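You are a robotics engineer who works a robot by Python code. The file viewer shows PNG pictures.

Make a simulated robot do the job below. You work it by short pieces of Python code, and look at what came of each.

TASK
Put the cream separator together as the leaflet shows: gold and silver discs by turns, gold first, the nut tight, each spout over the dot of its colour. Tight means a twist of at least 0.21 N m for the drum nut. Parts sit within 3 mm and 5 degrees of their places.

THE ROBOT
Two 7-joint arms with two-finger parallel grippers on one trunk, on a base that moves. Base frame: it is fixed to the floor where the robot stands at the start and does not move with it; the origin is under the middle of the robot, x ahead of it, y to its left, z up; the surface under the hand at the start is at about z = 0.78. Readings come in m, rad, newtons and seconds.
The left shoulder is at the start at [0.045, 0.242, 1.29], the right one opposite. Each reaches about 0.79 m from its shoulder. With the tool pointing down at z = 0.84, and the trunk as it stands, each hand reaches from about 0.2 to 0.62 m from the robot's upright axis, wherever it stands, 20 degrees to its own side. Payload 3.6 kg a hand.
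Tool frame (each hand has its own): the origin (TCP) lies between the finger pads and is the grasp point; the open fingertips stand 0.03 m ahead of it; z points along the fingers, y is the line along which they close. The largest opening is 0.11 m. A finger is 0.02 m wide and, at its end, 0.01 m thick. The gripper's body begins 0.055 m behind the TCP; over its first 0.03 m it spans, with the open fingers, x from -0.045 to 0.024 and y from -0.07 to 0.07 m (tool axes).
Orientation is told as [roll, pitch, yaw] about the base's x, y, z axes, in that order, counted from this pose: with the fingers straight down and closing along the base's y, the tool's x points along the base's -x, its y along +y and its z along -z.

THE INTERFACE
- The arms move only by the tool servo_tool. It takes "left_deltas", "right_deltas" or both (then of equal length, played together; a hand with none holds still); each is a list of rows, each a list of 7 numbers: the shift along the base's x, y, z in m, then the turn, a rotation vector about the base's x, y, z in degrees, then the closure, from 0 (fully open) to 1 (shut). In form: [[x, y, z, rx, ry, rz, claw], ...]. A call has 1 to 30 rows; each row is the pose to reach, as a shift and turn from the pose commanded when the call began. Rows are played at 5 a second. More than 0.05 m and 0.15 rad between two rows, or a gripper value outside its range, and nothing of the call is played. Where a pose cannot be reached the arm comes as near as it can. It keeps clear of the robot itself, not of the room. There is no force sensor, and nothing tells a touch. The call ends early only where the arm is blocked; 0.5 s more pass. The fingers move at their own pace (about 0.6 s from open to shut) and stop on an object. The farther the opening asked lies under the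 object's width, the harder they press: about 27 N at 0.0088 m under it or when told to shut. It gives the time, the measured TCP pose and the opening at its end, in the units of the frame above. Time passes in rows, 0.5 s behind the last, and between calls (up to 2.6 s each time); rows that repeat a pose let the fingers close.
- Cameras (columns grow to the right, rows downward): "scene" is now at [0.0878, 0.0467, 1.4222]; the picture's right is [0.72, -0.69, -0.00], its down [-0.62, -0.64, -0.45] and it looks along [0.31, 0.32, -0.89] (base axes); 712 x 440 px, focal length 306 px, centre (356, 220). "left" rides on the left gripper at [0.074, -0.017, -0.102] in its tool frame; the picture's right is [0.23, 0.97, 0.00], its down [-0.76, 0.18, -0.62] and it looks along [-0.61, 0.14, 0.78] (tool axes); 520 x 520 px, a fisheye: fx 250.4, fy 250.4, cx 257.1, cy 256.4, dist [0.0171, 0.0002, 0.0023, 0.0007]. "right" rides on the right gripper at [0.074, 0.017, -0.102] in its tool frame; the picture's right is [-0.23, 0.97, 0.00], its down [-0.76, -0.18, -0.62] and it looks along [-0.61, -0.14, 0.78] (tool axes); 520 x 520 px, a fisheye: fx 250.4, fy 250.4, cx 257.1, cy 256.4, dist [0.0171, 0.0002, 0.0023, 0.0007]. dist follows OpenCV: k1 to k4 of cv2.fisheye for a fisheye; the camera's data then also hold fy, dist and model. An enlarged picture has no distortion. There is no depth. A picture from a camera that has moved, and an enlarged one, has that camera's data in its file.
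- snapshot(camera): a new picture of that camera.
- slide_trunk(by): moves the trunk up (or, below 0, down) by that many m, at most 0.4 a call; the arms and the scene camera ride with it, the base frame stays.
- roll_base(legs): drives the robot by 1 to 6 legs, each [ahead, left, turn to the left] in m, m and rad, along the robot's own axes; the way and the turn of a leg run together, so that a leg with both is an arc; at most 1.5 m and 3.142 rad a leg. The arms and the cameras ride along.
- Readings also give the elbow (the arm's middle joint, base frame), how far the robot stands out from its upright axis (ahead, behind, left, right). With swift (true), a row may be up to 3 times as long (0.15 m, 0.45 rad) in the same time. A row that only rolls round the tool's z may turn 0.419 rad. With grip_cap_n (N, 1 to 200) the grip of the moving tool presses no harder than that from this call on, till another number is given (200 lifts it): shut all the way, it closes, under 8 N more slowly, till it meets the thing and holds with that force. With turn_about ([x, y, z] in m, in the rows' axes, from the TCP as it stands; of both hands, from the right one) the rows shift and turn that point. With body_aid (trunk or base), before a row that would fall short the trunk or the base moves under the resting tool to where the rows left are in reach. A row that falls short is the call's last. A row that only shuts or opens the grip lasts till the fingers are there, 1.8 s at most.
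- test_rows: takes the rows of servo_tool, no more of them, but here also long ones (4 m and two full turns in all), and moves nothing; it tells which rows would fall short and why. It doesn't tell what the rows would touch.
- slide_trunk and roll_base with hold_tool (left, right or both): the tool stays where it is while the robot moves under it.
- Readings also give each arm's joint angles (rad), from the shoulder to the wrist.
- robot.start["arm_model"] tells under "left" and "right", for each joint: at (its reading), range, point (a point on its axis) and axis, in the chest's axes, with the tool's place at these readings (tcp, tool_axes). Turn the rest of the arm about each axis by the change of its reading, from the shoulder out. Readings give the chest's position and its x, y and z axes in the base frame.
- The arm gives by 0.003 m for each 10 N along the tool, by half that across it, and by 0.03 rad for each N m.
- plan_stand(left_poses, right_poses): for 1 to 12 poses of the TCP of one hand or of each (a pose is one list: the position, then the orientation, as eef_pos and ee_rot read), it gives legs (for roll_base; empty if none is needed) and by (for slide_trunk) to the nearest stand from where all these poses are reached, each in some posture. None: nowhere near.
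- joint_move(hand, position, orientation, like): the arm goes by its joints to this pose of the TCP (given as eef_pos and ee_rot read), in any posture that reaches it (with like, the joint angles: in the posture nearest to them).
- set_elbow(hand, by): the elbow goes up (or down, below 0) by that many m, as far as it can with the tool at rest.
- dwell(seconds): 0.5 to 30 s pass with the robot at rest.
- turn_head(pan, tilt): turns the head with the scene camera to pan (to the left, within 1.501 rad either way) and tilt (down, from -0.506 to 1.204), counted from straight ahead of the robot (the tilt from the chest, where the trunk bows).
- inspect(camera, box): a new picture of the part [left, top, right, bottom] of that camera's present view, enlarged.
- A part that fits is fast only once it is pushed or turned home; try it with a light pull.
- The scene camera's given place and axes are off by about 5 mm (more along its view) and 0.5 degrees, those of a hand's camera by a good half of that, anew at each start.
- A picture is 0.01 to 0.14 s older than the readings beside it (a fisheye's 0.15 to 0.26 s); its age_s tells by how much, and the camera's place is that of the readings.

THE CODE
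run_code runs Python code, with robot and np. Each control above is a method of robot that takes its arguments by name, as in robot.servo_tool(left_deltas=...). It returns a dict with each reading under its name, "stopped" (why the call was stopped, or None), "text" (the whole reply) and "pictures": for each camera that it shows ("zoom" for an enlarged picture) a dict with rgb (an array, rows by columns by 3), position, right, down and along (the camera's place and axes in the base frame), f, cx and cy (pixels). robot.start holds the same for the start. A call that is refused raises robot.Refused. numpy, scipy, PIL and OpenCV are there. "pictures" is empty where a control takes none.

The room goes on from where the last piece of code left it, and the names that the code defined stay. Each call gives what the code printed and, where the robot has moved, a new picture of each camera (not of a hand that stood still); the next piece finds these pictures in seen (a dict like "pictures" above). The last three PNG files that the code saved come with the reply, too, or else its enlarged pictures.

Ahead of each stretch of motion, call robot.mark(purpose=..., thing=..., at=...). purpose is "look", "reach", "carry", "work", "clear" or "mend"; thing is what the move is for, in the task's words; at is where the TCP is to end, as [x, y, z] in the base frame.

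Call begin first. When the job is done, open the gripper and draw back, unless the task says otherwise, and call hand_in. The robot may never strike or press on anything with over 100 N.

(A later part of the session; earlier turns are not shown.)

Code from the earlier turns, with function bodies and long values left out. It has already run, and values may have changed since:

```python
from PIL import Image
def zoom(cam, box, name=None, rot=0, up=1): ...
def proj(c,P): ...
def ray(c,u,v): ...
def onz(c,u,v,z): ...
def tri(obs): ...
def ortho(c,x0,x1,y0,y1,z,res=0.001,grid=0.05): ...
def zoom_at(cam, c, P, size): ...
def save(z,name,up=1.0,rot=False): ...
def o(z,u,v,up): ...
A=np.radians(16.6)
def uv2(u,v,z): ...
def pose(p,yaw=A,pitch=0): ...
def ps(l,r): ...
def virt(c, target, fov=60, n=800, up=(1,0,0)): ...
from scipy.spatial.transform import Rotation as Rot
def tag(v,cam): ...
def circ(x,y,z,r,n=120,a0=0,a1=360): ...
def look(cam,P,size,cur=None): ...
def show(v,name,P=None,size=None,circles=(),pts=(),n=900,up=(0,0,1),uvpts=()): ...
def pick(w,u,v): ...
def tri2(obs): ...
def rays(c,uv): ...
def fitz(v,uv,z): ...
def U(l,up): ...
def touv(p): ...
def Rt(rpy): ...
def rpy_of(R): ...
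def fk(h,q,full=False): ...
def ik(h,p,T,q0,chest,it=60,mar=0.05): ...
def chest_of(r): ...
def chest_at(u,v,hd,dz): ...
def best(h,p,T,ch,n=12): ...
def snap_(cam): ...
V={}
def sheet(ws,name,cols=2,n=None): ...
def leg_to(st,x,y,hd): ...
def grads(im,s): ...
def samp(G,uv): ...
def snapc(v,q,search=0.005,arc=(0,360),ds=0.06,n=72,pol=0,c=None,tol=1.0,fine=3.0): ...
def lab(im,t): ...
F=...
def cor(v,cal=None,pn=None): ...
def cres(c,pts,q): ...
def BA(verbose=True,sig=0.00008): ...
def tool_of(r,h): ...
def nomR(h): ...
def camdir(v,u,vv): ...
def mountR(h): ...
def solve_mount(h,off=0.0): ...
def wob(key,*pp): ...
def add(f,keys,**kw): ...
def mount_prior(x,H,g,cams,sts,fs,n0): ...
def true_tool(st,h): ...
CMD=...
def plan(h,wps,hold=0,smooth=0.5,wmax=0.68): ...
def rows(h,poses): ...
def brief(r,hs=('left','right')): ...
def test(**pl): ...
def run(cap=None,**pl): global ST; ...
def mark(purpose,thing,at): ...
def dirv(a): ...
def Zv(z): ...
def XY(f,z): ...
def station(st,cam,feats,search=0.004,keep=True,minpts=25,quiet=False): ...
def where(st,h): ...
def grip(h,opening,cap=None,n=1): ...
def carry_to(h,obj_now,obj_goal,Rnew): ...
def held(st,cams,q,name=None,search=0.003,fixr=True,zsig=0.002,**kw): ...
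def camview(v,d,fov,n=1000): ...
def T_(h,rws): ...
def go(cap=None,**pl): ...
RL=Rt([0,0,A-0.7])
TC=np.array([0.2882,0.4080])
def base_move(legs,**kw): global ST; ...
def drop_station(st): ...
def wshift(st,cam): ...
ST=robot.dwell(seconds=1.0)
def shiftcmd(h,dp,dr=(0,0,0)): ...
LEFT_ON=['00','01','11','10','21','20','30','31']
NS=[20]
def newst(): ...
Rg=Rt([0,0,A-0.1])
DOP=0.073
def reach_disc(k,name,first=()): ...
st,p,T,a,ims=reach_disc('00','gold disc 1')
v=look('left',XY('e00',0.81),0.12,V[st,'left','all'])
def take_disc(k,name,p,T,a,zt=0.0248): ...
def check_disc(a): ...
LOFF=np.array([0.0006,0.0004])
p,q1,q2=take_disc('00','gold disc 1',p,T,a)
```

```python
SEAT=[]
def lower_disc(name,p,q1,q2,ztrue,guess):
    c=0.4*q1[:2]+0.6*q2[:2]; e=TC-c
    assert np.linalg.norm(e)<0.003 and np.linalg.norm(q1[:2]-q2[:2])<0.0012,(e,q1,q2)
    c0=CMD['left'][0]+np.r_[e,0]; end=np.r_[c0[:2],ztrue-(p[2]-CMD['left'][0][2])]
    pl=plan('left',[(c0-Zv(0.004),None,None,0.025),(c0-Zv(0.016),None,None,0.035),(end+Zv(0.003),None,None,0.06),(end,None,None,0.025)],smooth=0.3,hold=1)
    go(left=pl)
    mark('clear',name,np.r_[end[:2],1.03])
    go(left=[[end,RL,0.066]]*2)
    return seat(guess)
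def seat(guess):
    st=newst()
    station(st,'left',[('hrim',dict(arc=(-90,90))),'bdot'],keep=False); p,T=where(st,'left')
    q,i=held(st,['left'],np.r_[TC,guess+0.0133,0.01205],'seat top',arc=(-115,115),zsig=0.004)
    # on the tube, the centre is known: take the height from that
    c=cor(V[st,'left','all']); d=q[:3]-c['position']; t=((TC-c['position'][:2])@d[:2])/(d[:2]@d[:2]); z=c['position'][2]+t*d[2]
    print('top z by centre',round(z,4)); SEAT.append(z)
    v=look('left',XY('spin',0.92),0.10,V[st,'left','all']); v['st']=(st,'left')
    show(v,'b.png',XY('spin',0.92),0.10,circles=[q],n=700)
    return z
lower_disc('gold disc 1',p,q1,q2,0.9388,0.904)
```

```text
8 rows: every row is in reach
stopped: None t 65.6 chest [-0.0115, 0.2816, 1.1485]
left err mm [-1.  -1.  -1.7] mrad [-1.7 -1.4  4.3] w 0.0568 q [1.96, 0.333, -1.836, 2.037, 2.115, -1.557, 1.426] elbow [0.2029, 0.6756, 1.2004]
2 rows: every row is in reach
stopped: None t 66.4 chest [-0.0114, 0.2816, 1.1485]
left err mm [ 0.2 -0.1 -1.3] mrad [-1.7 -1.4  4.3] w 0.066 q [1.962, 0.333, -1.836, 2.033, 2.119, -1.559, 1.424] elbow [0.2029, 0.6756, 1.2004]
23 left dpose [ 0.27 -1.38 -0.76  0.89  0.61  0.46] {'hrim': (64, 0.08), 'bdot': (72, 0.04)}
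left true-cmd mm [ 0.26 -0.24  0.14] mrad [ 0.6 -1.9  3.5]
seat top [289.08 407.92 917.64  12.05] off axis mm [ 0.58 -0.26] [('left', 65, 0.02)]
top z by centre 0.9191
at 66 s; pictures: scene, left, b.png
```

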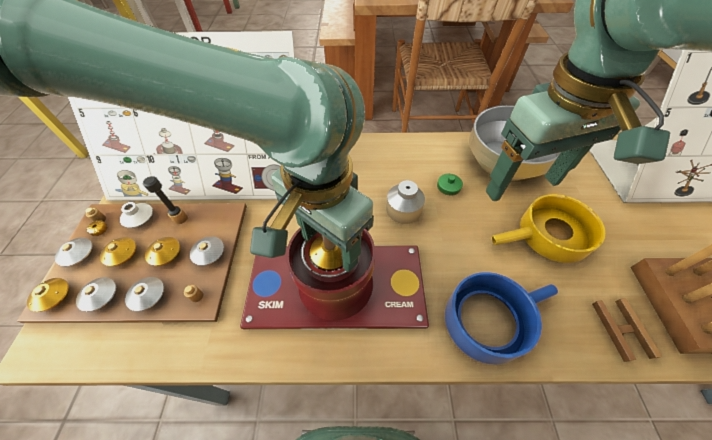

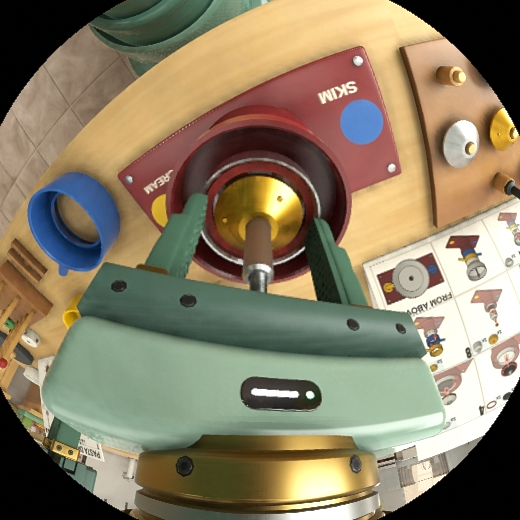

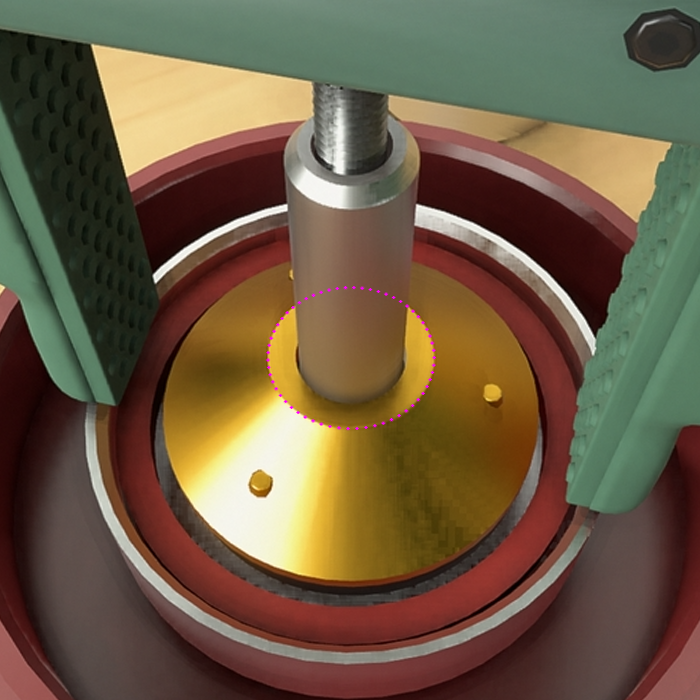

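```python
LOFF=np.array([-0.0004,0.0003])
def up_first(): 
    t=CMD['left'][0]; return [(np.r_[t[:2],1.028],None,DOP,0.16),(np.r_[t[:2]+0.04*dirv(A+np.pi/2)[:2],1.035],None,DOP,0.2)]
def reach_disc(k,name):
    g=XY('e'+k,0.8305)
    mark('reach',name,g)
    far=np.linalg.norm(g[:2]-TC); u_=(g[:2]-TC)/far
    go(left=plan('left',up_first()+[(np.r_[TC+u_*max(far-0.05,0.15),0.98],Rt([0,0,A-0.25]),DOP,0.22),(g+Zv(0.085),Rg,DOP,0.2),(g+Zv(0.03),Rg,DOP,0.12),(g,Rg,DOP,0.07)],smooth=0.4))
    st=newst()
    near=sorted([x for x in LEFT_ON if x!=k],key=lambda x:np.linalg.norm(F['d'+x][:2]-g[:2]))
    near=[x for x in near if x[1]<=k[1] and np.linalg.norm(F['d'+x][:2]-g[:2])<0.12][:2]
    ims=station(st,'left',['d'+k,('e'+k,dict(arc=(80,280)))]+['d'+x for x in near],keep=False)
    p,T=where(st,'left'); a=T.T@(F['e'+k][:3]-p); print('disc in tool',np.round(a*1000,2))
    return p,T,a
p,T,a=reach_disc('01','silver disc 1')
p,q1,q2=take_disc('01','silver disc 1',p,T,a)
```

```text
16 rows: every row is in reach
stopped: None t 69.9 chest [-0.0125, 0.2808, 1.1519]
left err mm [ 0.5  1.  -0.3] mrad [-3.6 -2.7 -3.7] w 0.0725 q [1.724, 0.965, -1.962, 1.958, 1.792, -1.408, 1.326] elbow [0.0605, 0.8058, 1.1296]
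24 left dpose [-0.35  0.56 -1.35 -0.86  1.75  1.17] {'d01': (69, 0.05), 'e01': (70, 0.07), 'd11': (71, 0.04), 'd10': (72, 0.09)}
left true-cmd mm [-0.66  0.24  1.68] mrad [-2.6 -0.5 -4. ]
disc in tool [-0.6  -0.29 25.39]
2 rows: every row is in reach
stopped: None t 71.3 chest [-0.0127, 0.2807, 1.1519]
left err mm [ 0.6  0.5 -1.9] mrad [-7.1 -0.4  4.3] w 0.0572 q [1.723, 0.962, -1.962, 1.955, 1.794, -1.408, 1.335] elbow [0.0569, 0.8066, 1.1282]
18 rows: every row is in reach
stopped: None t 75.2 chest [-0.011, 0.2809, 1.1491]
left err mm [-1.2 -1.7 -2.1] mrad [-6.7 -0.4 -0.7] w 0.057 q [2.065, 0.344, -1.791, 2.035, 2.262, -1.597, 1.407] elbow [0.1944, 0.6769, 1.2335]
25 left dpose [-0.72  0.95 -2.31  1.36  1.77  1.36] {'spin': (46, 0.03), 'hrim': (60, 0.11), 'bdot': (72, 0.05)}
left true-cmd mm [-1.08 -1.28  1.15] mrad [-3.8 -1.2 -0.1]
rim [287.07 406.96 962.31  29.07] off axis mm [-1.44 -1.21] [('left', 64, 0.08)]
top [287.31 406.98 975.03  12.15] off axis mm [-1.2  -1.19] [('left', 70, 0.04)]
at 75 s; pictures: scene, left, a.png
```

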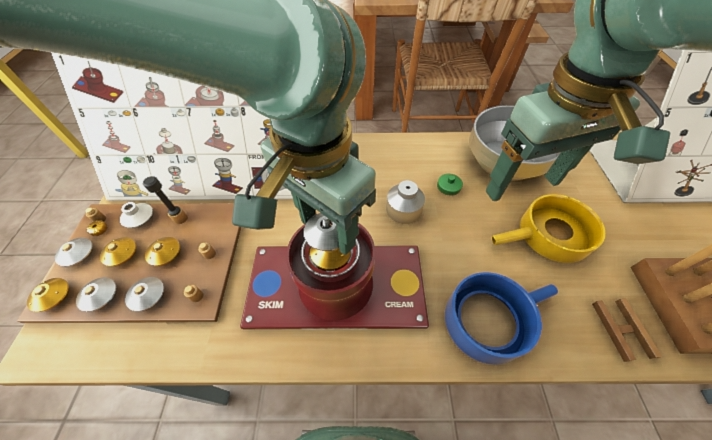

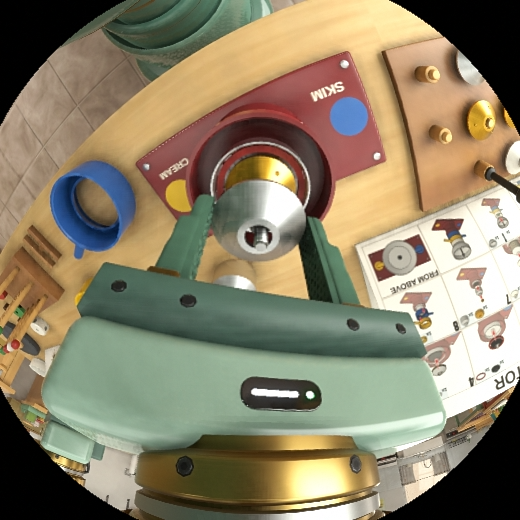

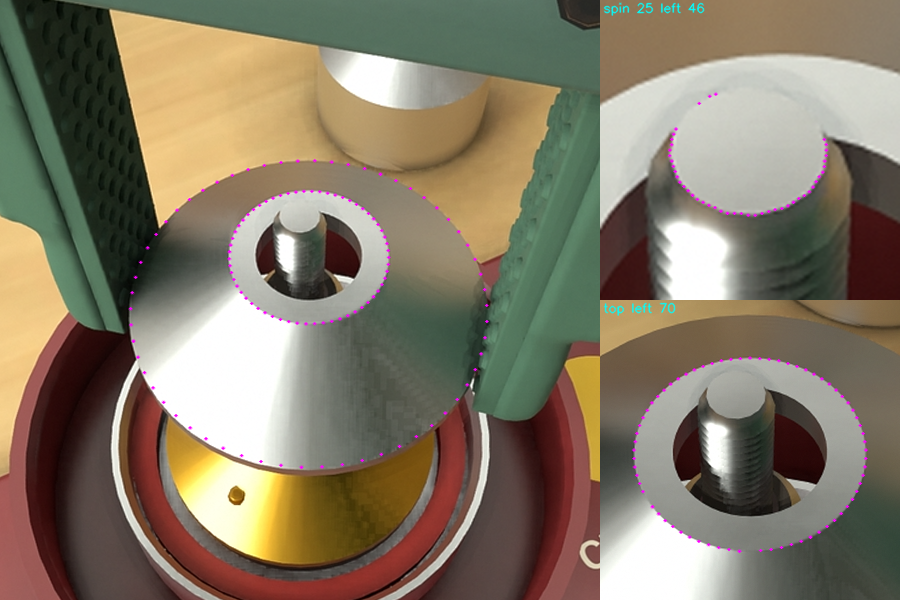

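```python
lower_disc('silver disc 1',p,q1,q2,0.9388,0.908)
assert 0.002<SEAT[-1]-SEAT[-2]<0.006
LOFF=np.array([0.0001,0.0006])
p,T,a=reach_disc('11','gold disc 2')
p,q1,q2=take_disc('11','gold disc 2',p,T,a)
```

```text
9 rows: every row is in reach
stopped: None t 77.3 chest [-0.0115, 0.2808, 1.1492]
left err mm [-0.1 -0.9 -0.5] mrad [-1.3 -0.5  1.3] w 0.057 q [1.965, 0.335, -1.847, 2.033, 2.114, -1.545, 1.41] elbow [0.2012, 0.6759, 1.2011]
2 rows: every row is in reach
stopped: None t 78.1 chest [-0.0113, 0.2808, 1.1491]
left err mm [ 0.4 -0.8 -0.4] mrad [1.3 0.5 1.3] w 0.0663 q [1.965, 0.333, -1.848, 2.032, 2.114, -1.546, 1.41] elbow [0.2011, 0.6726, 1.202]
26 left dpose [ 0.31 -0.65 -1.86  0.98  1.07  1.12] {'hrim': (68, 0.09), 'bdot': (72, 0.04)}
left true-cmd mm [-0.88  0.13 -0.39] mrad [ 1.4 -1.6  0.3]
seat top [289.08 407.68 921.75  12.05] off axis mm [ 0.58 -0.49] [('left', 66, 0.02)]
top z by centre 0.9232
18 rows: every row is in reach
stopped: None t 82.0 chest [-0.011, 0.2811, 1.1487]
left err mm [ 0.1  0.8 -2.1] mrad [-6.1 -0.1 -3.7] w 0.0734 q [1.737, 1.152, -1.965, 1.904, 1.824, -1.398, 1.075] elbow [0.0041, 0.8244, 1.1314]
27 left dpose [ 1.16  1.04 -2.58  1.11  1.47  0.53] {'d11': (69, 0.03), 'e11': (72, 0.06), 'd21': (69, 0.06), 'd10': (68, 0.12)}
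left true-cmd mm [-0.71  0.39  1.78] mrad [-5.   2.1 -2.4]
disc in tool [-0.7  -0.4  25.58]
2 rows: every row is in reach
stopped: None t 83.8 chest [-0.0111, 0.2809, 1.1487]
left err mm [ 0.4  0.6 -3.1] mrad [-6.7 -7.4 -3.7] w 0.057 q [1.733, 1.155, -1.962, 1.908, 1.817, -1.393, 1.075] elbow [0.0039, 0.8204, 1.1313]
19 rows: every row is in reach
stopped: None t 87.9 chest [-0.0107, 0.2806, 1.1486]
left err mm [ 0.9  0.9 -3.2] mrad [-2.  -4.6 -2.7] w 0.057 q [2.066, 0.349, -1.791, 2.033, 2.264, -1.604, 1.401] elbow [0.1935, 0.6798, 1.2342]
28 left dpose [ 0.41  0.89 -1.6   1.5   1.42  0.48] {'spin': (72, 0.02), 'hrim': (65, 0.08), 'bdot': (72, 0.05)}
left true-cmd mm [-0.06  0.68  0.52] mrad [-1.9 -1.  -3.2]
rim [289.28 409.1  962.35  29.09] off axis mm [0.78 0.93] [('left', 53, 0.09)]
top [290.02 408.8  974.43  12.2 ] off axis mm [1.51 0.63] [('left', 69, 0.05)]
at 88 s; pictures: scene, b.png, a.png
```

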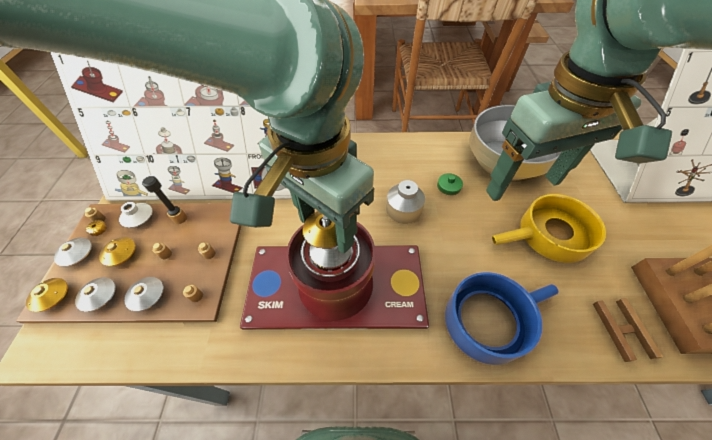

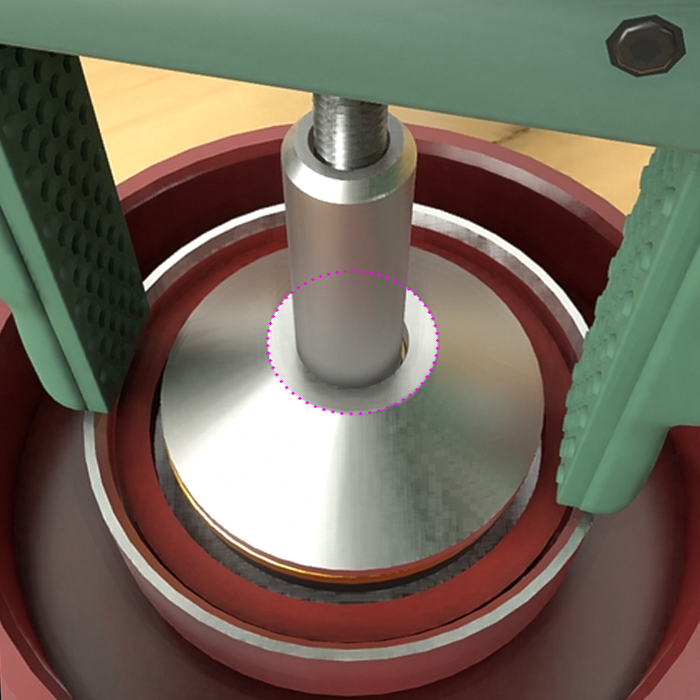

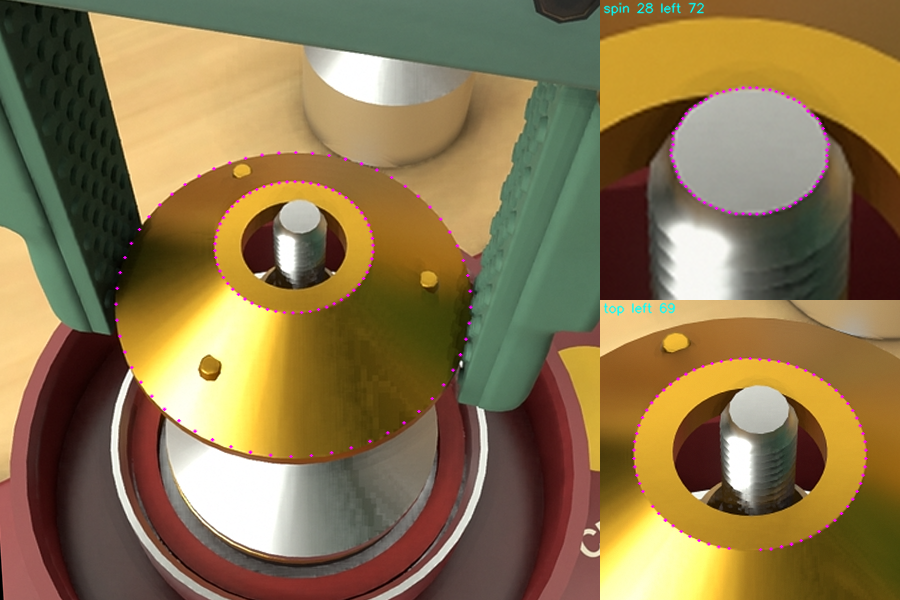

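```python
def check_disc(a):
    st=newst()
    ims=station(st,'left',['spin',('hrim',dict(arc=(-90,90))),'bdot'],keep=False)
    p,T=where(st,'left'); c=p+T@a
    q1,i1=held(st,['left'],np.r_[c,0.0290],'rim',arc=(75,285),zsig=0.0006)
    q2,i2=held(st,['left'],np.r_[q1[:3]+Zv(0.0134),0.0121],'top',zsig=0.0003)
    v=look('left',XY('spin',0.96),0.10,V[st,'left','all']); v['st']=(st,'left')
    w=show(v,None,XY('spin',0.96),0.10,circles=[q1,q2],n=600)
    Image.fromarray(np.hstack([w['im'],np.vstack([ims[0],i2[0]])])).save('a.png')
    return p,q1,q2
q2[:2]=q1[:2]
def setd(name):
    top=SEAT[-1]-0.001
    lower_disc(name,p,q1,q2,top+0.0182,top+0.004-0.0133)
    assert 0.002<SEAT[-1]-SEAT[-2]<0.006
setd('gold disc 2')
LOFF=np.array([-0.0002,0.0003])
p,T,a=reach_disc('10','silver disc 2')
p,q1,q2=take_disc('10','silver disc 2',p,T,a)
```

```text
8 rows: every row is in reach
stopped: None t 89.6 chest [-0.0108, 0.2806, 1.1487]
left err mm [ 0.7  1.2 -2.7] mrad [-2.  -4.6 -0.7] w 0.057 q [1.974, 0.335, -1.84, 2.037, 2.122, -1.548, 1.414] elbow [0.201, 0.6782, 1.204]
2 rows: every row is in reach
stopped: None t 90.5 chest [-0.0107, 0.2806, 1.1486]
left err mm [-0.9  1.  -3. ] mrad [-3.8 -3.8 -0.7] w 0.0662 q [1.97, 0.333, -1.841, 2.037, 2.119, -1.546, 1.414] elbow [0.2016, 0.6758, 1.2022]
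29 left dpose [ 0.75 -0.14 -0.85  0.16  0.65  0.73] {'hrim': (66, 0.09), 'bdot': (72, 0.03)}
left true-cmd mm [-0.42  0.41 -1.71] mrad [-1.9 -2.9 -1.2]
seat top [288.25 407.81 925.84  12.05] off axis mm [-0.26 -0.36] [('left', 66, 0.02)]
top z by centre 0.926
18 rows: every row is in reach
stopped: None t 94.4 chest [-0.0109, 0.2807, 1.1486]
left err mm [-0.   0.  -2.9] mrad [-1.6 -2.3  1.3] w 0.073 q [1.815, 1.34, -2.103, 2.204, 1.684, -1.398, 1.213] elbow [-0.0529, 0.8316, 1.1332]
30 left dpose [ 0.36 -0.23 -0.25 -0.88 -0.54  1.36] {'d10': (69, 0.14), 'e10': (69, 0.04), 'd20': (70, 0.12)}
left true-cmd mm [ 0.66  0.03 -0.4 ] mrad [-0.8 -2.2  0.6]
disc in tool [ 0.7   0.13 23.26]
2 rows: every row is in reach
stopped: None t 95.8 chest [-0.0109, 0.2807, 1.1486]
left err mm [ 1.  -0.9 -2.7] mrad [-4.3  1.2  1.3] w 0.057 q [1.817, 1.34, -2.101, 2.203, 1.693, -1.403, 1.211] elbow [-0.0529, 0.8316, 1.1332]
19 rows: every row is in reach
stopped: None t 100.0 chest [-0.0107, 0.2806, 1.1485]
left err mm [ 1.2 -0.2 -2.8] mrad [-3.3 -5.1  0.3] w 0.057 q [2.086, 0.34, -1.808, 2.025, 2.264, -1.578, 1.386] elbow [0.1943, 0.6737, 1.2326]
31 left dpose [ 1.65 -0.14 -0.68  0.42  1.12  1.5 ] {'spin': (64, 0.03), 'hrim': (60, 0.1), 'bdot': (72, 0.04)}
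left true-cmd mm [ 0.5   0.02 -0.62] mrad [-2.3 -4.  -0.8]
rim [289.   408.24 960.06  29.03] off axis mm [0.49 0.07] [('left', 66, 0.06)]
top [288.74 408.28 973.44  12.09] off axis mm [0.24 0.11] [('left', 70, 0.03)]
at 100 s; pictures: scene, b.png, a.png
```

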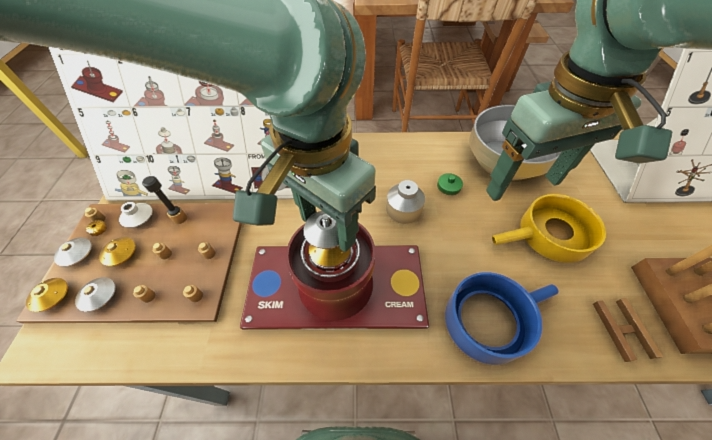

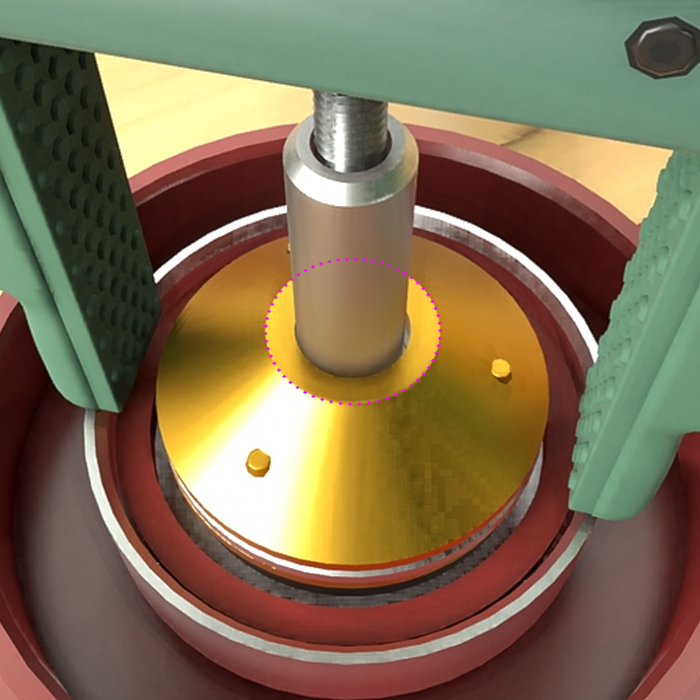

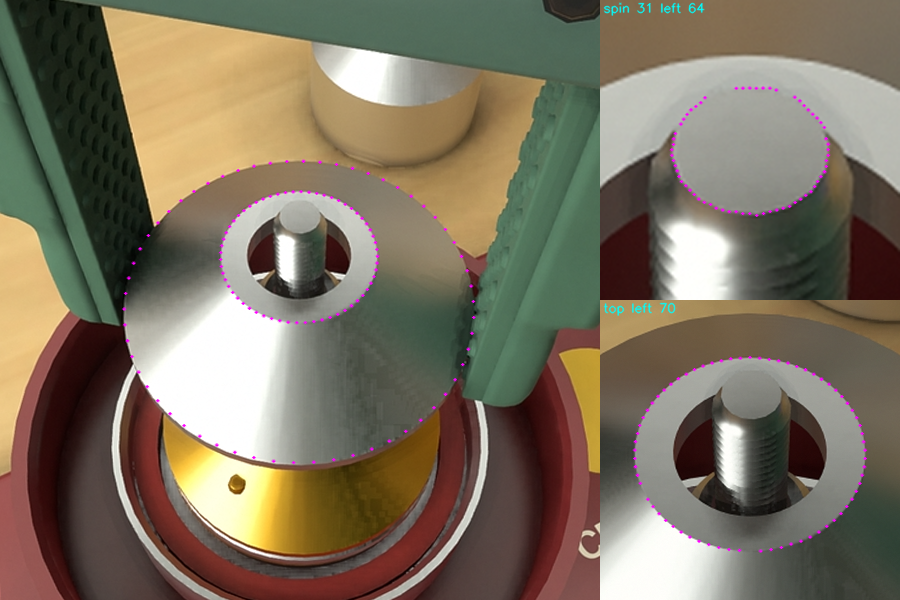

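```python
def setd(name):
    top=0.9180+0.004*(len(SEAT)-1)
    lower_disc(name,p,q1,q2,top+0.0185,top+0.004-0.0133)
    assert abs(SEAT[-1]-top-0.004)<0.002
setd('silver disc 2')
p,T,a=reach_disc('21','gold disc 3')
p,q1,q2=take_disc('21','gold disc 3',p,T,a)
```

```text
8 rows: every row is in reach
stopped: None t 101.7 chest [-0.0107, 0.2806, 1.1485]
left err mm [ 0.9 -0.9 -1.5] mrad [-4.7 -3.4 -1.7] w 0.057 q [2.002, 0.328, -1.854, 2.033, 2.136, -1.527, 1.4] elbow [0.2012, 0.6777, 1.2102]
2 rows: every row is in reach
stopped: None t 102.5 chest [-0.0107, 0.2806, 1.1485]
left err mm [ 0.5 -1.2 -2. ] mrad [-4.7 -3.4 -1.7] w 0.0659 q [2.002, 0.326, -1.855, 2.035, 2.136, -1.525, 1.401] elbow [0.2031, 0.6727, 1.2113]
32 left dpose [-0.05 -0.84 -1.3  -0.09  0.27  3.03] {'hrim': (66, 0.1), 'bdot': (72, 0.05)}
left true-cmd mm [-0.37 -0.49 -1.65] mrad [-2.7 -3.2 -1.4]
seat top [288.62 407.5  929.74  12.05] off axis mm [ 0.11 -0.67] [('left', 64, 0.02)]
top z by centre 0.9305
20 rows: every row is in reach
stopped: None t 107.0 chest [-0.0117, 0.2808, 1.1503]
left err mm [ 0.7 -0.5 -3.1] mrad [-2.8 -6.6 -3.7] w 0.0718 q [1.728, 1.279, -1.96, 1.773, 1.866, -1.372, 0.798] elbow [-0.0363, 0.831, 1.1363]
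33 left dpose [ 0.08  0.1  -1.69  0.27  0.56 -1.18] {'d21': (68, 0.03), 'e21': (72, 0.05), 'd20': (60, 0.13), 'd31': (70, 0.12)}
left true-cmd mm [ 0.77  0.01 -1.87] mrad [-3.1 -4.8 -1.4]
disc in tool [ 0.85  0.22 21.6 ]
Traceback (most recent call last):
  File "code62", line 8, in <module>
    p,q1,q2=take_disc('21','gold disc 3',p,T,a)
            ~~~~~~~~~^^^^^^^^^^^^^^^^^^^^^^^^^^
  File "code57", line 3, in take_disc
    assert abs(a[0])<0.003 and abs(a[1])<0.003 and abs(a[2]-zt)<0.003,a
           ^^^^^^^^^^^^^^^^^^^^^^^^^^^^^^^^^^^^^^^^^^^^^^^^^^^^^^^^^^
AssertionError: [0.0008 0.0002 0.0216]
at 107 s; pictures: scene, left, b.png
```

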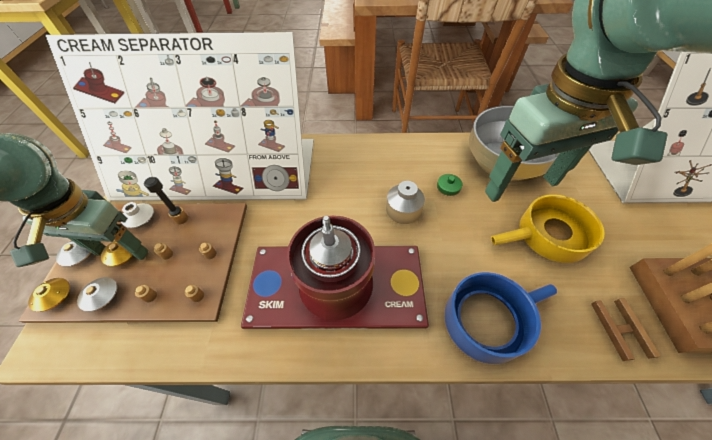

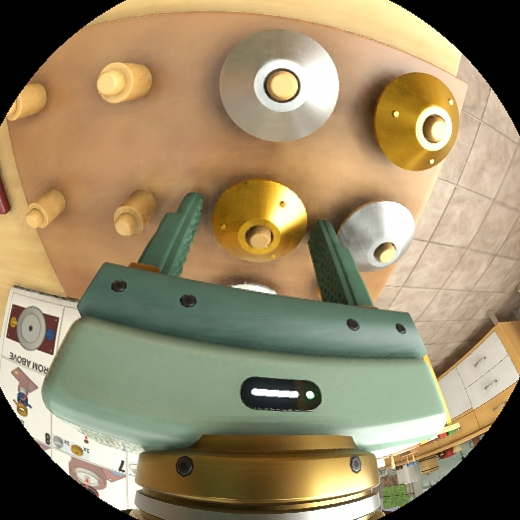

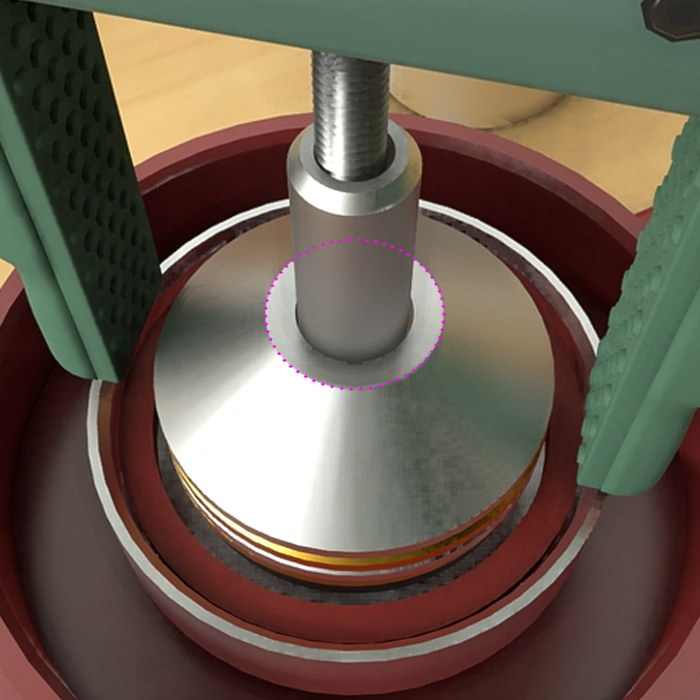

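```python
def take_disc(k,name,p,T,a,zt=0.0248):
    assert abs(a[0])<0.003 and abs(a[1])<0.003 and abs(a[2]-zt)<0.005,a
    d=T@np.array([0,a[1],a[2]-zt]); g=CMD['left'][0]+d; a=np.array([a[0],0,zt])
    hov=np.r_[TC-(RL@a)[:2]+LOFF,0.985]
    go(cap=12,left=[[g,Rg,0.067],[g,Rg,0.0]]); assert 0.054<ST['left_width']<0.060
    LEFT_ON.remove(k)
    mark('carry',name,np.r_[hov[:2],0.9365+0.004*(len(SEAT)-1)])
    far=np.linalg.norm(g[:2]-TC); u_=(g[:2]-TC)/far
    wps=[(g+Zv(0.04),None,None,0.09),(np.r_[TC+u_*max(far-0.07,0.15),0.97],Rt([0,0,A-0.25]),None,0.2),(np.r_[hov[:2]+u_*0.05,1.036],RL,None,0.22),(np.r_[hov[:2],1.036],RL,None,0.12),(np.r_[hov[:2],1.022],RL,None,0.05),(hov,RL,None,0.06)]
    go(left=plan('left',wps,smooth=0.4))
    return check_disc(a)
shiftcmd('left',[0,0,-1.2])
p,q1,q2=take_disc('21','gold disc 3',p,T,a)
```

```text
2 rows: every row is in reach
stopped: None t 108.6 chest [-0.0104, 0.2809, 1.1471]
left err mm [ 0.6  0.3 -2.1] mrad [-4.8 -7.  -3.7] w 0.0571 q [1.82, 1.279, -2.047, 1.785, 1.885, -1.365, 0.798] elbow [-0.0345, 0.8279, 1.1378]
21 rows: every row is in reach
stopped: None t 113.3 chest [-0.0101, 0.2808, 1.147]
left err mm [ 0.3  0.2 -1.7] mrad [-1.8  0.8 -1.7] w 0.0567 q [2.094, 0.337, -1.813, 2.023, 2.276, -1.576, 1.379] elbow [0.1913, 0.6731, 1.237]
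34 left dpose [ 1.1   0.16 -0.99  0.59  1.05  1.43] {'spin': (72, 0.02), 'hrim': (62, 0.11), 'bdot': (72, 0.04)}
left true-cmd mm [ 0.16  0.27 -0.16] mrad [-2.1  2.2 -0.8]
rim [288.3  408.42 960.1   29.  ] off axis mm [-0.21  0.25] [('left', 59, 0.04)]
top [288.49 408.37 973.42  12.02] off axis mm [-0.01  0.19] [('left', 68, 0.04)]
at 113 s; pictures: scene, left, a.png
```

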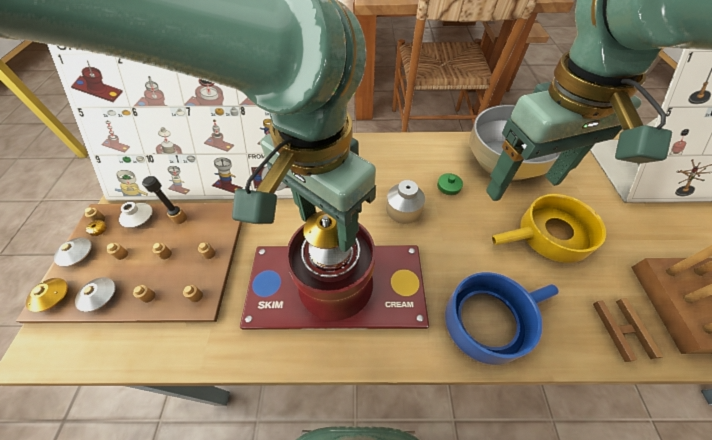

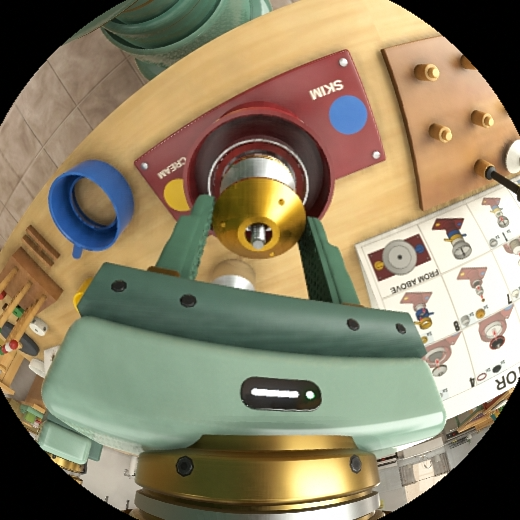

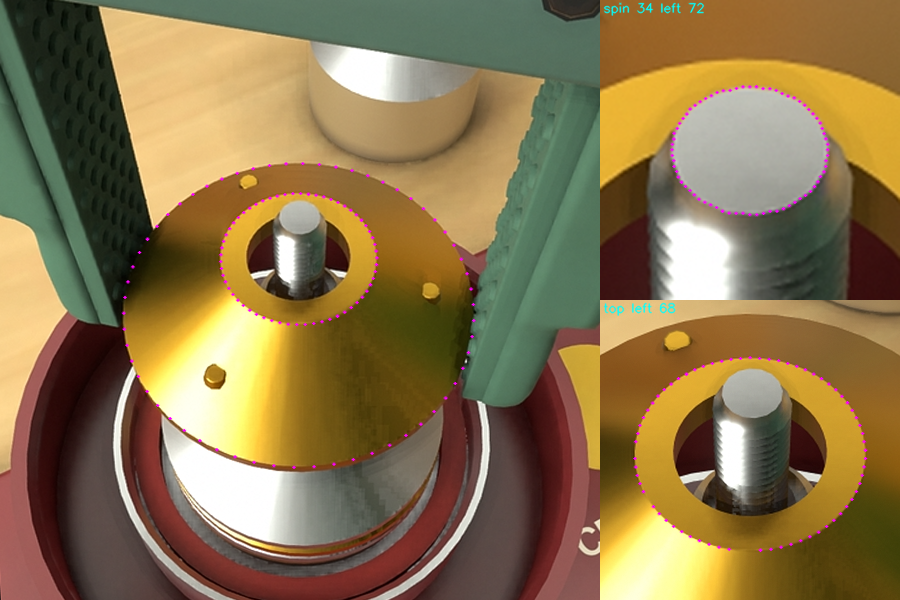

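```python
setd('gold disc 3')
p,T,a=reach_disc('20','silver disc 3')
p,q1,q2=take_disc('20','silver disc 3',p,T,a)
```

```text
8 rows: every row is in reach
stopped: None t 115.0 chest [-0.0102, 0.2808, 1.147]
left err mm [-0.7  0.5 -1.4] mrad [-6.   3.7 -1.7] w 0.0567 q [2.016, 0.326, -1.855, 2.028, 2.159, -1.527, 1.391] elbow [0.2006, 0.6721, 1.2124]
2 rows: every row is in reach
stopped: None t 116.2 chest [-0.0101, 0.2808, 1.1469]
left err mm [-1.1  0.7 -1.5] mrad [-2.  -4.6 -1.7] w 0.0662 q [2.019, 0.328, -1.855, 2.033, 2.155, -1.525, 1.395] elbow [0.1984, 0.6759, 1.2152]
35 left dpose [ 0.61 -0.5  -0.51  0.53  1.46  2.25] {'hrim': (64, 0.1), 'bdot': (72, 0.04)}
left true-cmd mm [-0.76  0.59 -0.47] mrad [-0.9 -2.3 -1.3]
seat top [288.29 407.8  933.83  12.05] off axis mm [-0.21 -0.37] [('left', 63, 0.02)]
top z by centre 0.934
19 rows: every row is in reach
stopped: None t 120.4 chest [-0.0103, 0.281, 1.147]
left err mm [-1.8 -0.7 -1.8] mrad [-3.9 -0.7 -7.7] w 0.0729 q [1.906, 1.518, -2.162, 2.07, 1.754, -1.395, 0.881] elbow [-0.1105, 0.8295, 1.1332]
36 left dpose [-0.47  0.21 -1.3  -0.56 -0.57  0.71] {'d20': (70, 0.11), 'e20': (72, 0.05), 'd30': (71, 0.06)}
left true-cmd mm [-0.62  0.06  0.38] mrad [-3.6 -1.8 -5.4]
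disc in tool [-0.57 -0.08 23.77]
2 rows: every row is in reach
stopped: None t 121.9 chest [-0.0104, 0.2809, 1.147]
left err mm [-0.1 -1.1 -2.1] mrad [-1.4 -8.4  3.3] w 0.0568 q [1.906, 1.524, -2.157, 2.077, 1.751, -1.396, 0.892] elbow [-0.1121, 0.828, 1.1347]
21 rows: every row is in reach
stopped: None t 126.6 chest [-0.0118, 0.2803, 1.1511]
left err mm [-0.7 -1.1  0.5] mrad [-1.5 -5.9 -1.7] w 0.0568 q [2.056, 0.346, -1.787, 2.03, 2.257, -1.607, 1.407] elbow [0.1953, 0.6785, 1.2315]
37 left dpose [ 0.12  0.12 -0.08  0.02  0.73  1.16] {'spin': (46, 0.02), 'hrim': (61, 0.09), 'bdot': (72, 0.04)}
left true-cmd mm [-0.27 -0.38  1.22] mrad [ 0.1 -4.9 -2.5]
rim [288.35 407.84 961.69  29.02] off axis mm [-0.16 -0.33] [('left', 63, 0.05)]
top [288.29 407.75 975.04  12.06] off axis mm [-0.21 -0.42] [('left', 69, 0.03)]
at 127 s; pictures: scene, b.png, a.png
```

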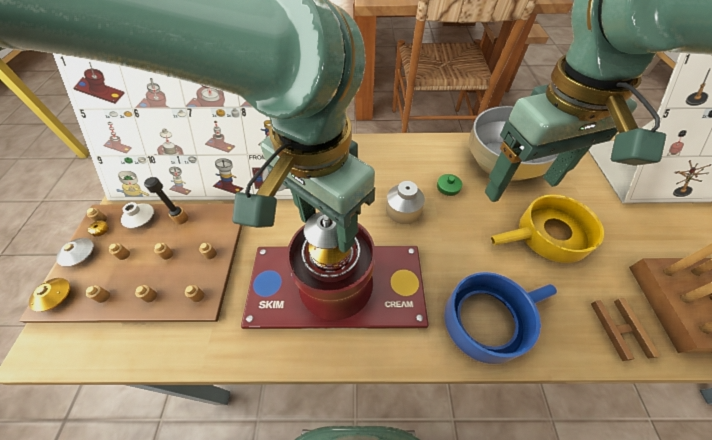

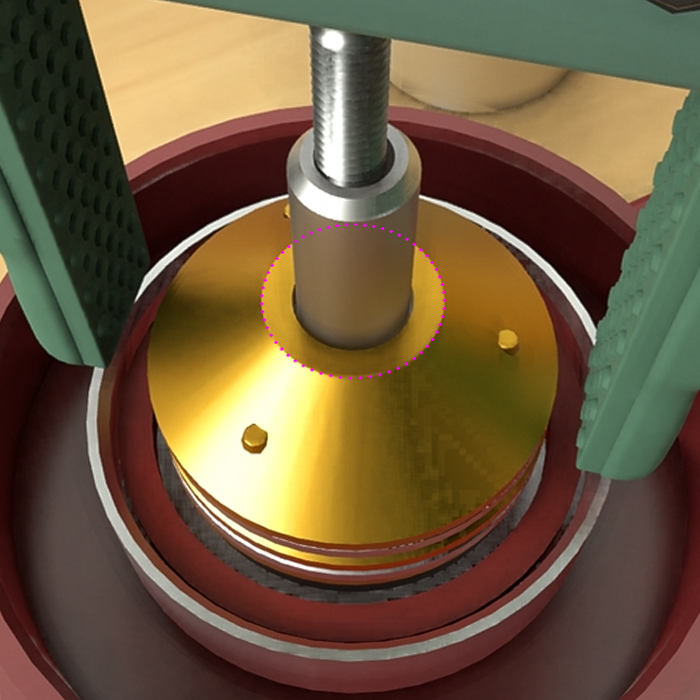

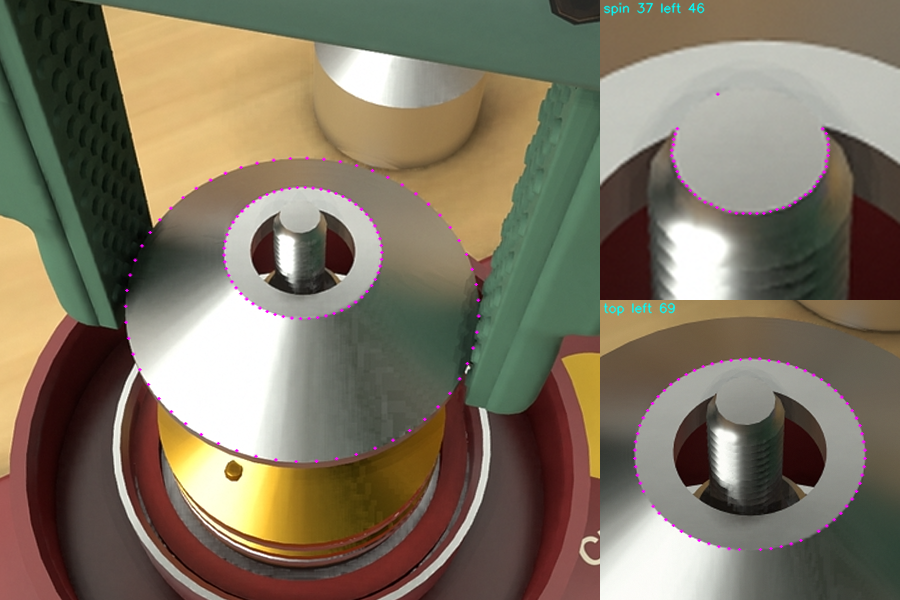

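```python
setd('silver disc 3')
p,T,a=reach_disc('30','gold disc 4')
p,q1,q2=take_disc('30','gold disc 4',p,T,a)
```

```text
7 rows: every row is in reach
stopped: None t 128.1 chest [-0.0118, 0.2803, 1.1511]
left err mm [-0.4 -0.2 -0.1] mrad [-1.5 -5.9 -0.7] w 0.0568 q [1.983, 0.337, -1.827, 2.037, 2.143, -1.564, 1.415] elbow [0.2019, 0.6766, 1.2136]
2 rows: every row is in reach
stopped: None t 128.9 chest [-0.0118, 0.2803, 1.1511]
left err mm [ 0.3 -0.5 -1.3] mrad [-2.  -4.6 -1.7] w 0.0659 q [1.981, 0.337, -1.827, 2.033, 2.143, -1.564, 1.414] elbow [0.2012, 0.6767, 1.2069]
38 left dpose [ 0.72 -1.63 -1.06  1.33  1.33  1.12] {'hrim': (65, 0.09), 'bdot': (72, 0.04)}
left true-cmd mm [ 0.01 -0.24 -0.34] mrad [-0.4 -5.8 -0.4]
seat top [288.3  407.96 937.53  12.05] off axis mm [-0.2  -0.21] [('left', 64, 0.02)]
top z by centre 0.9377
21 rows: every row is in reach
stopped: None t 133.6 chest [-0.0127, 0.2809, 1.1469]
left err mm [ 0.6  1.9 -1.5] mrad [-1.  -5.3 -0.7] w 0.0729 q [1.918, 1.609, -2.136, 1.862, 1.841, -1.396, 0.574] elbow [-0.1387, 0.82, 1.1286]
39 left dpose [ 0.09 -0.37 -1.43  0.32 -0.69 -0.58] {'d30': (69, 0.07), 'e30': (71, 0.07)}
left true-cmd mm [0.09 0.72 0.16] mrad [-2.3 -4.8 -0.9]
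disc in tool [ 0.33 -0.62 23.56]
2 rows: every row is in reach
stopped: None t 134.8 chest [-0.0127, 0.2808, 1.1469]
left err mm [ 0.5  1.5 -0.8] mrad [-4.7 -1.9 -1.7] w 0.0569 q [1.918, 1.607, -2.133, 1.866, 1.845, -1.403, 0.581] elbow [-0.1383, 0.8211, 1.1295]
22 rows: every row is in reach
stopped: None t 139.7 chest [-0.0125, 0.2815, 1.1487]
left err mm [ 0.2  0.1 -1.8] mrad [-3.9 -1.6  4.3] w 0.0569 q [2.028, 0.349, -1.751, 2.021, 2.265, -1.655, 1.431] elbow [0.1956, 0.6794, 1.2176]
40 left dpose [ 0.55 -0.17 -1.02 -0.45 -0.42  1.07] {'spin': (72, 0.03), 'hrim': (65, 0.11), 'bdot': (72, 0.04)}
left true-cmd mm [ 0.93 -0.58  0.22] mrad [-2.8  0.3  3.8]
rim [288.28 407.92 960.6   29.01] off axis mm [-0.23 -0.25] [('left', 59, 0.04)]
top [288.38 407.93 973.93  12.04] off axis mm [-0.13 -0.24] [('left', 70, 0.03)]
at 140 s; pictures: scene, b.png, a.png
```

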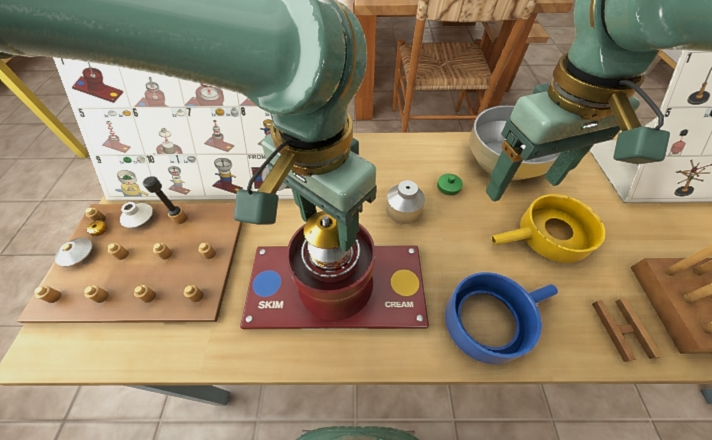

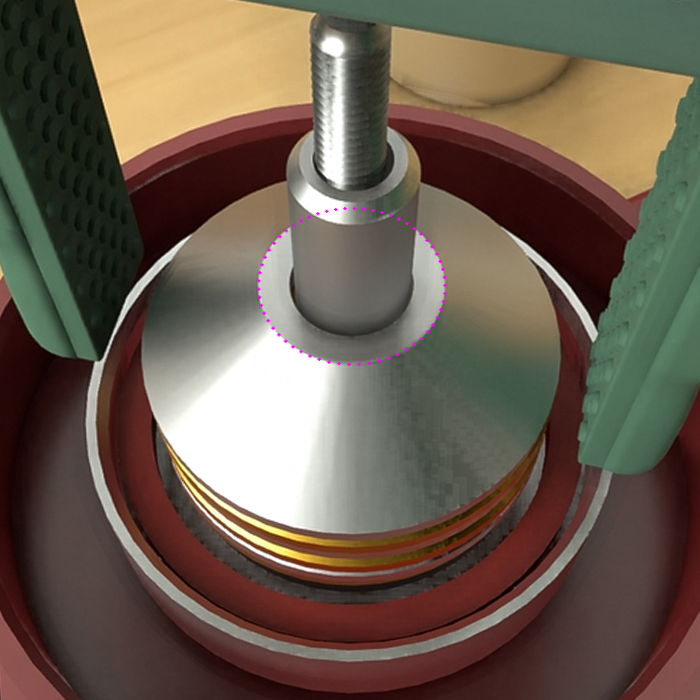

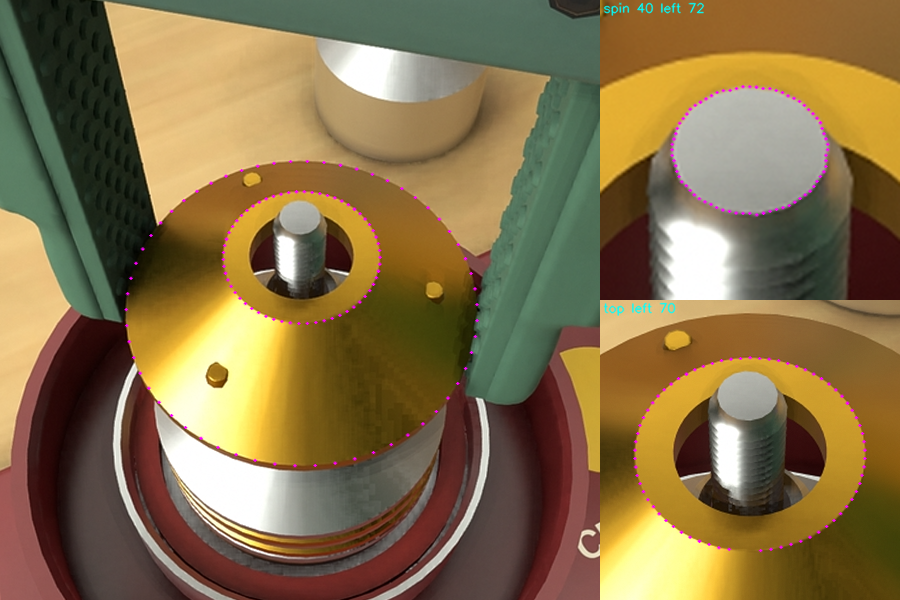

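```python
setd('gold disc 4')
p,T,a=reach_disc('31','silver disc 4')
stn=str(NS[0])
vn=look('left',XY('nuthole',0.80),0.05,V[stn,'left','all']); vn['st']=(stn,'left'); show(vn,'c.png',XY('nuthole',0.80),0.05,circles=[F['nuthole']],n=600)
p,q1,q2=take_disc('31','silver disc 4',p,T,a)
```

```text
7 rows: every row is in reach
stopped: None t 141.1 chest [-0.0125, 0.2814, 1.1486]
left err mm [ 0.3 -0.2 -2. ] mrad [-3.9 -1.6  4.3] w 0.0569 q [1.95, 0.347, -1.768, 2.026, 2.173, -1.641, 1.443] elbow [0.2016, 0.6808, 1.2009]
2 rows: every row is in reach
stopped: None t 142.1 chest [-0.0125, 0.2815, 1.1486]
left err mm [-0.1 -0.4 -1.6] mrad [-2.6 -1.  -4.7] w 0.066 q [1.95, 0.347, -1.766, 2.026, 2.175, -1.642, 1.436] elbow [0.2016, 0.6808, 1.2009]
41 left dpose [ 0.62 -1.06 -0.49 -0.12  0.26  2.02] {'hrim': (63, 0.09), 'bdot': (72, 0.04)}
left true-cmd mm [ 0.7  -0.36  0.26] mrad [-2.7  0.5 -3.7]
seat top [288.37 408.17 941.58  12.05] off axis mm [-0.13 -0.  ] [('left', 63, 0.02)]
top z by centre 0.9418
21 rows: every row is in reach
stopped: None t 146.8 chest [-0.0126, 0.2817, 1.1486]
left err mm [1.3 0.  0. ] mrad [-0.8 -1.2 -2.7] w 0.0731 q [1.669, 1.358, -1.871, 1.587, 1.946, -1.403, 0.531] elbow [-0.0614, 0.8316, 1.1317]
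42 left dpose [ 0.18 -0.12 -0.84  0.14 -0.95 -0.82] {'d31': (67, 0.11), 'e31': (65, 0.1)}
left true-cmd mm [ 0.33 -0.94  0.75] mrad [-2.4 -1.9 -1. ]
disc in tool [ 0.18  1.05 23.95]
2 rows: every row is in reach
stopped: None t 148.0 chest [-0.0127, 0.2815, 1.1486]
left err mm [ 0.8  0.3 -0.9] mrad [-1.2  0.8 -2.7] w 0.0571 q [1.669, 1.358, -1.868, 1.58, 1.951, -1.407, 0.525] elbow [-0.0614, 0.8316, 1.1317]
23 rows: every row is in reach
stopped: None t 153.0 chest [-0.0122, 0.2797, 1.1478]
left err mm [-0.7  1.5 -2.9] mrad [-8.4 -1.8 -0.7] w 0.0569 q [2.032, 0.353, -1.754, 2.026, 2.264, -1.648, 1.424] elbow [0.1928, 0.6793, 1.2218]
43 left dpose [ 1.15 -0.7  -0.66  0.2   0.73  2.23] {'spin': (46, 0.03), 'hrim': (62, 0.11), 'bdot': (72, 0.05)}
left true-cmd mm [-0.13  0.08  0.37] mrad [-5.1 -0.2 -1.2]
rim [288.8  407.79 960.7   29.01] off axis mm [ 0.29 -0.38] [('left', 65, 0.04)]
top [288.81 407.94 974.05  12.06] off axis mm [ 0.31 -0.23] [('left', 70, 0.03)]
at 153 s; pictures: scene, b.png, c.png, a.png
```

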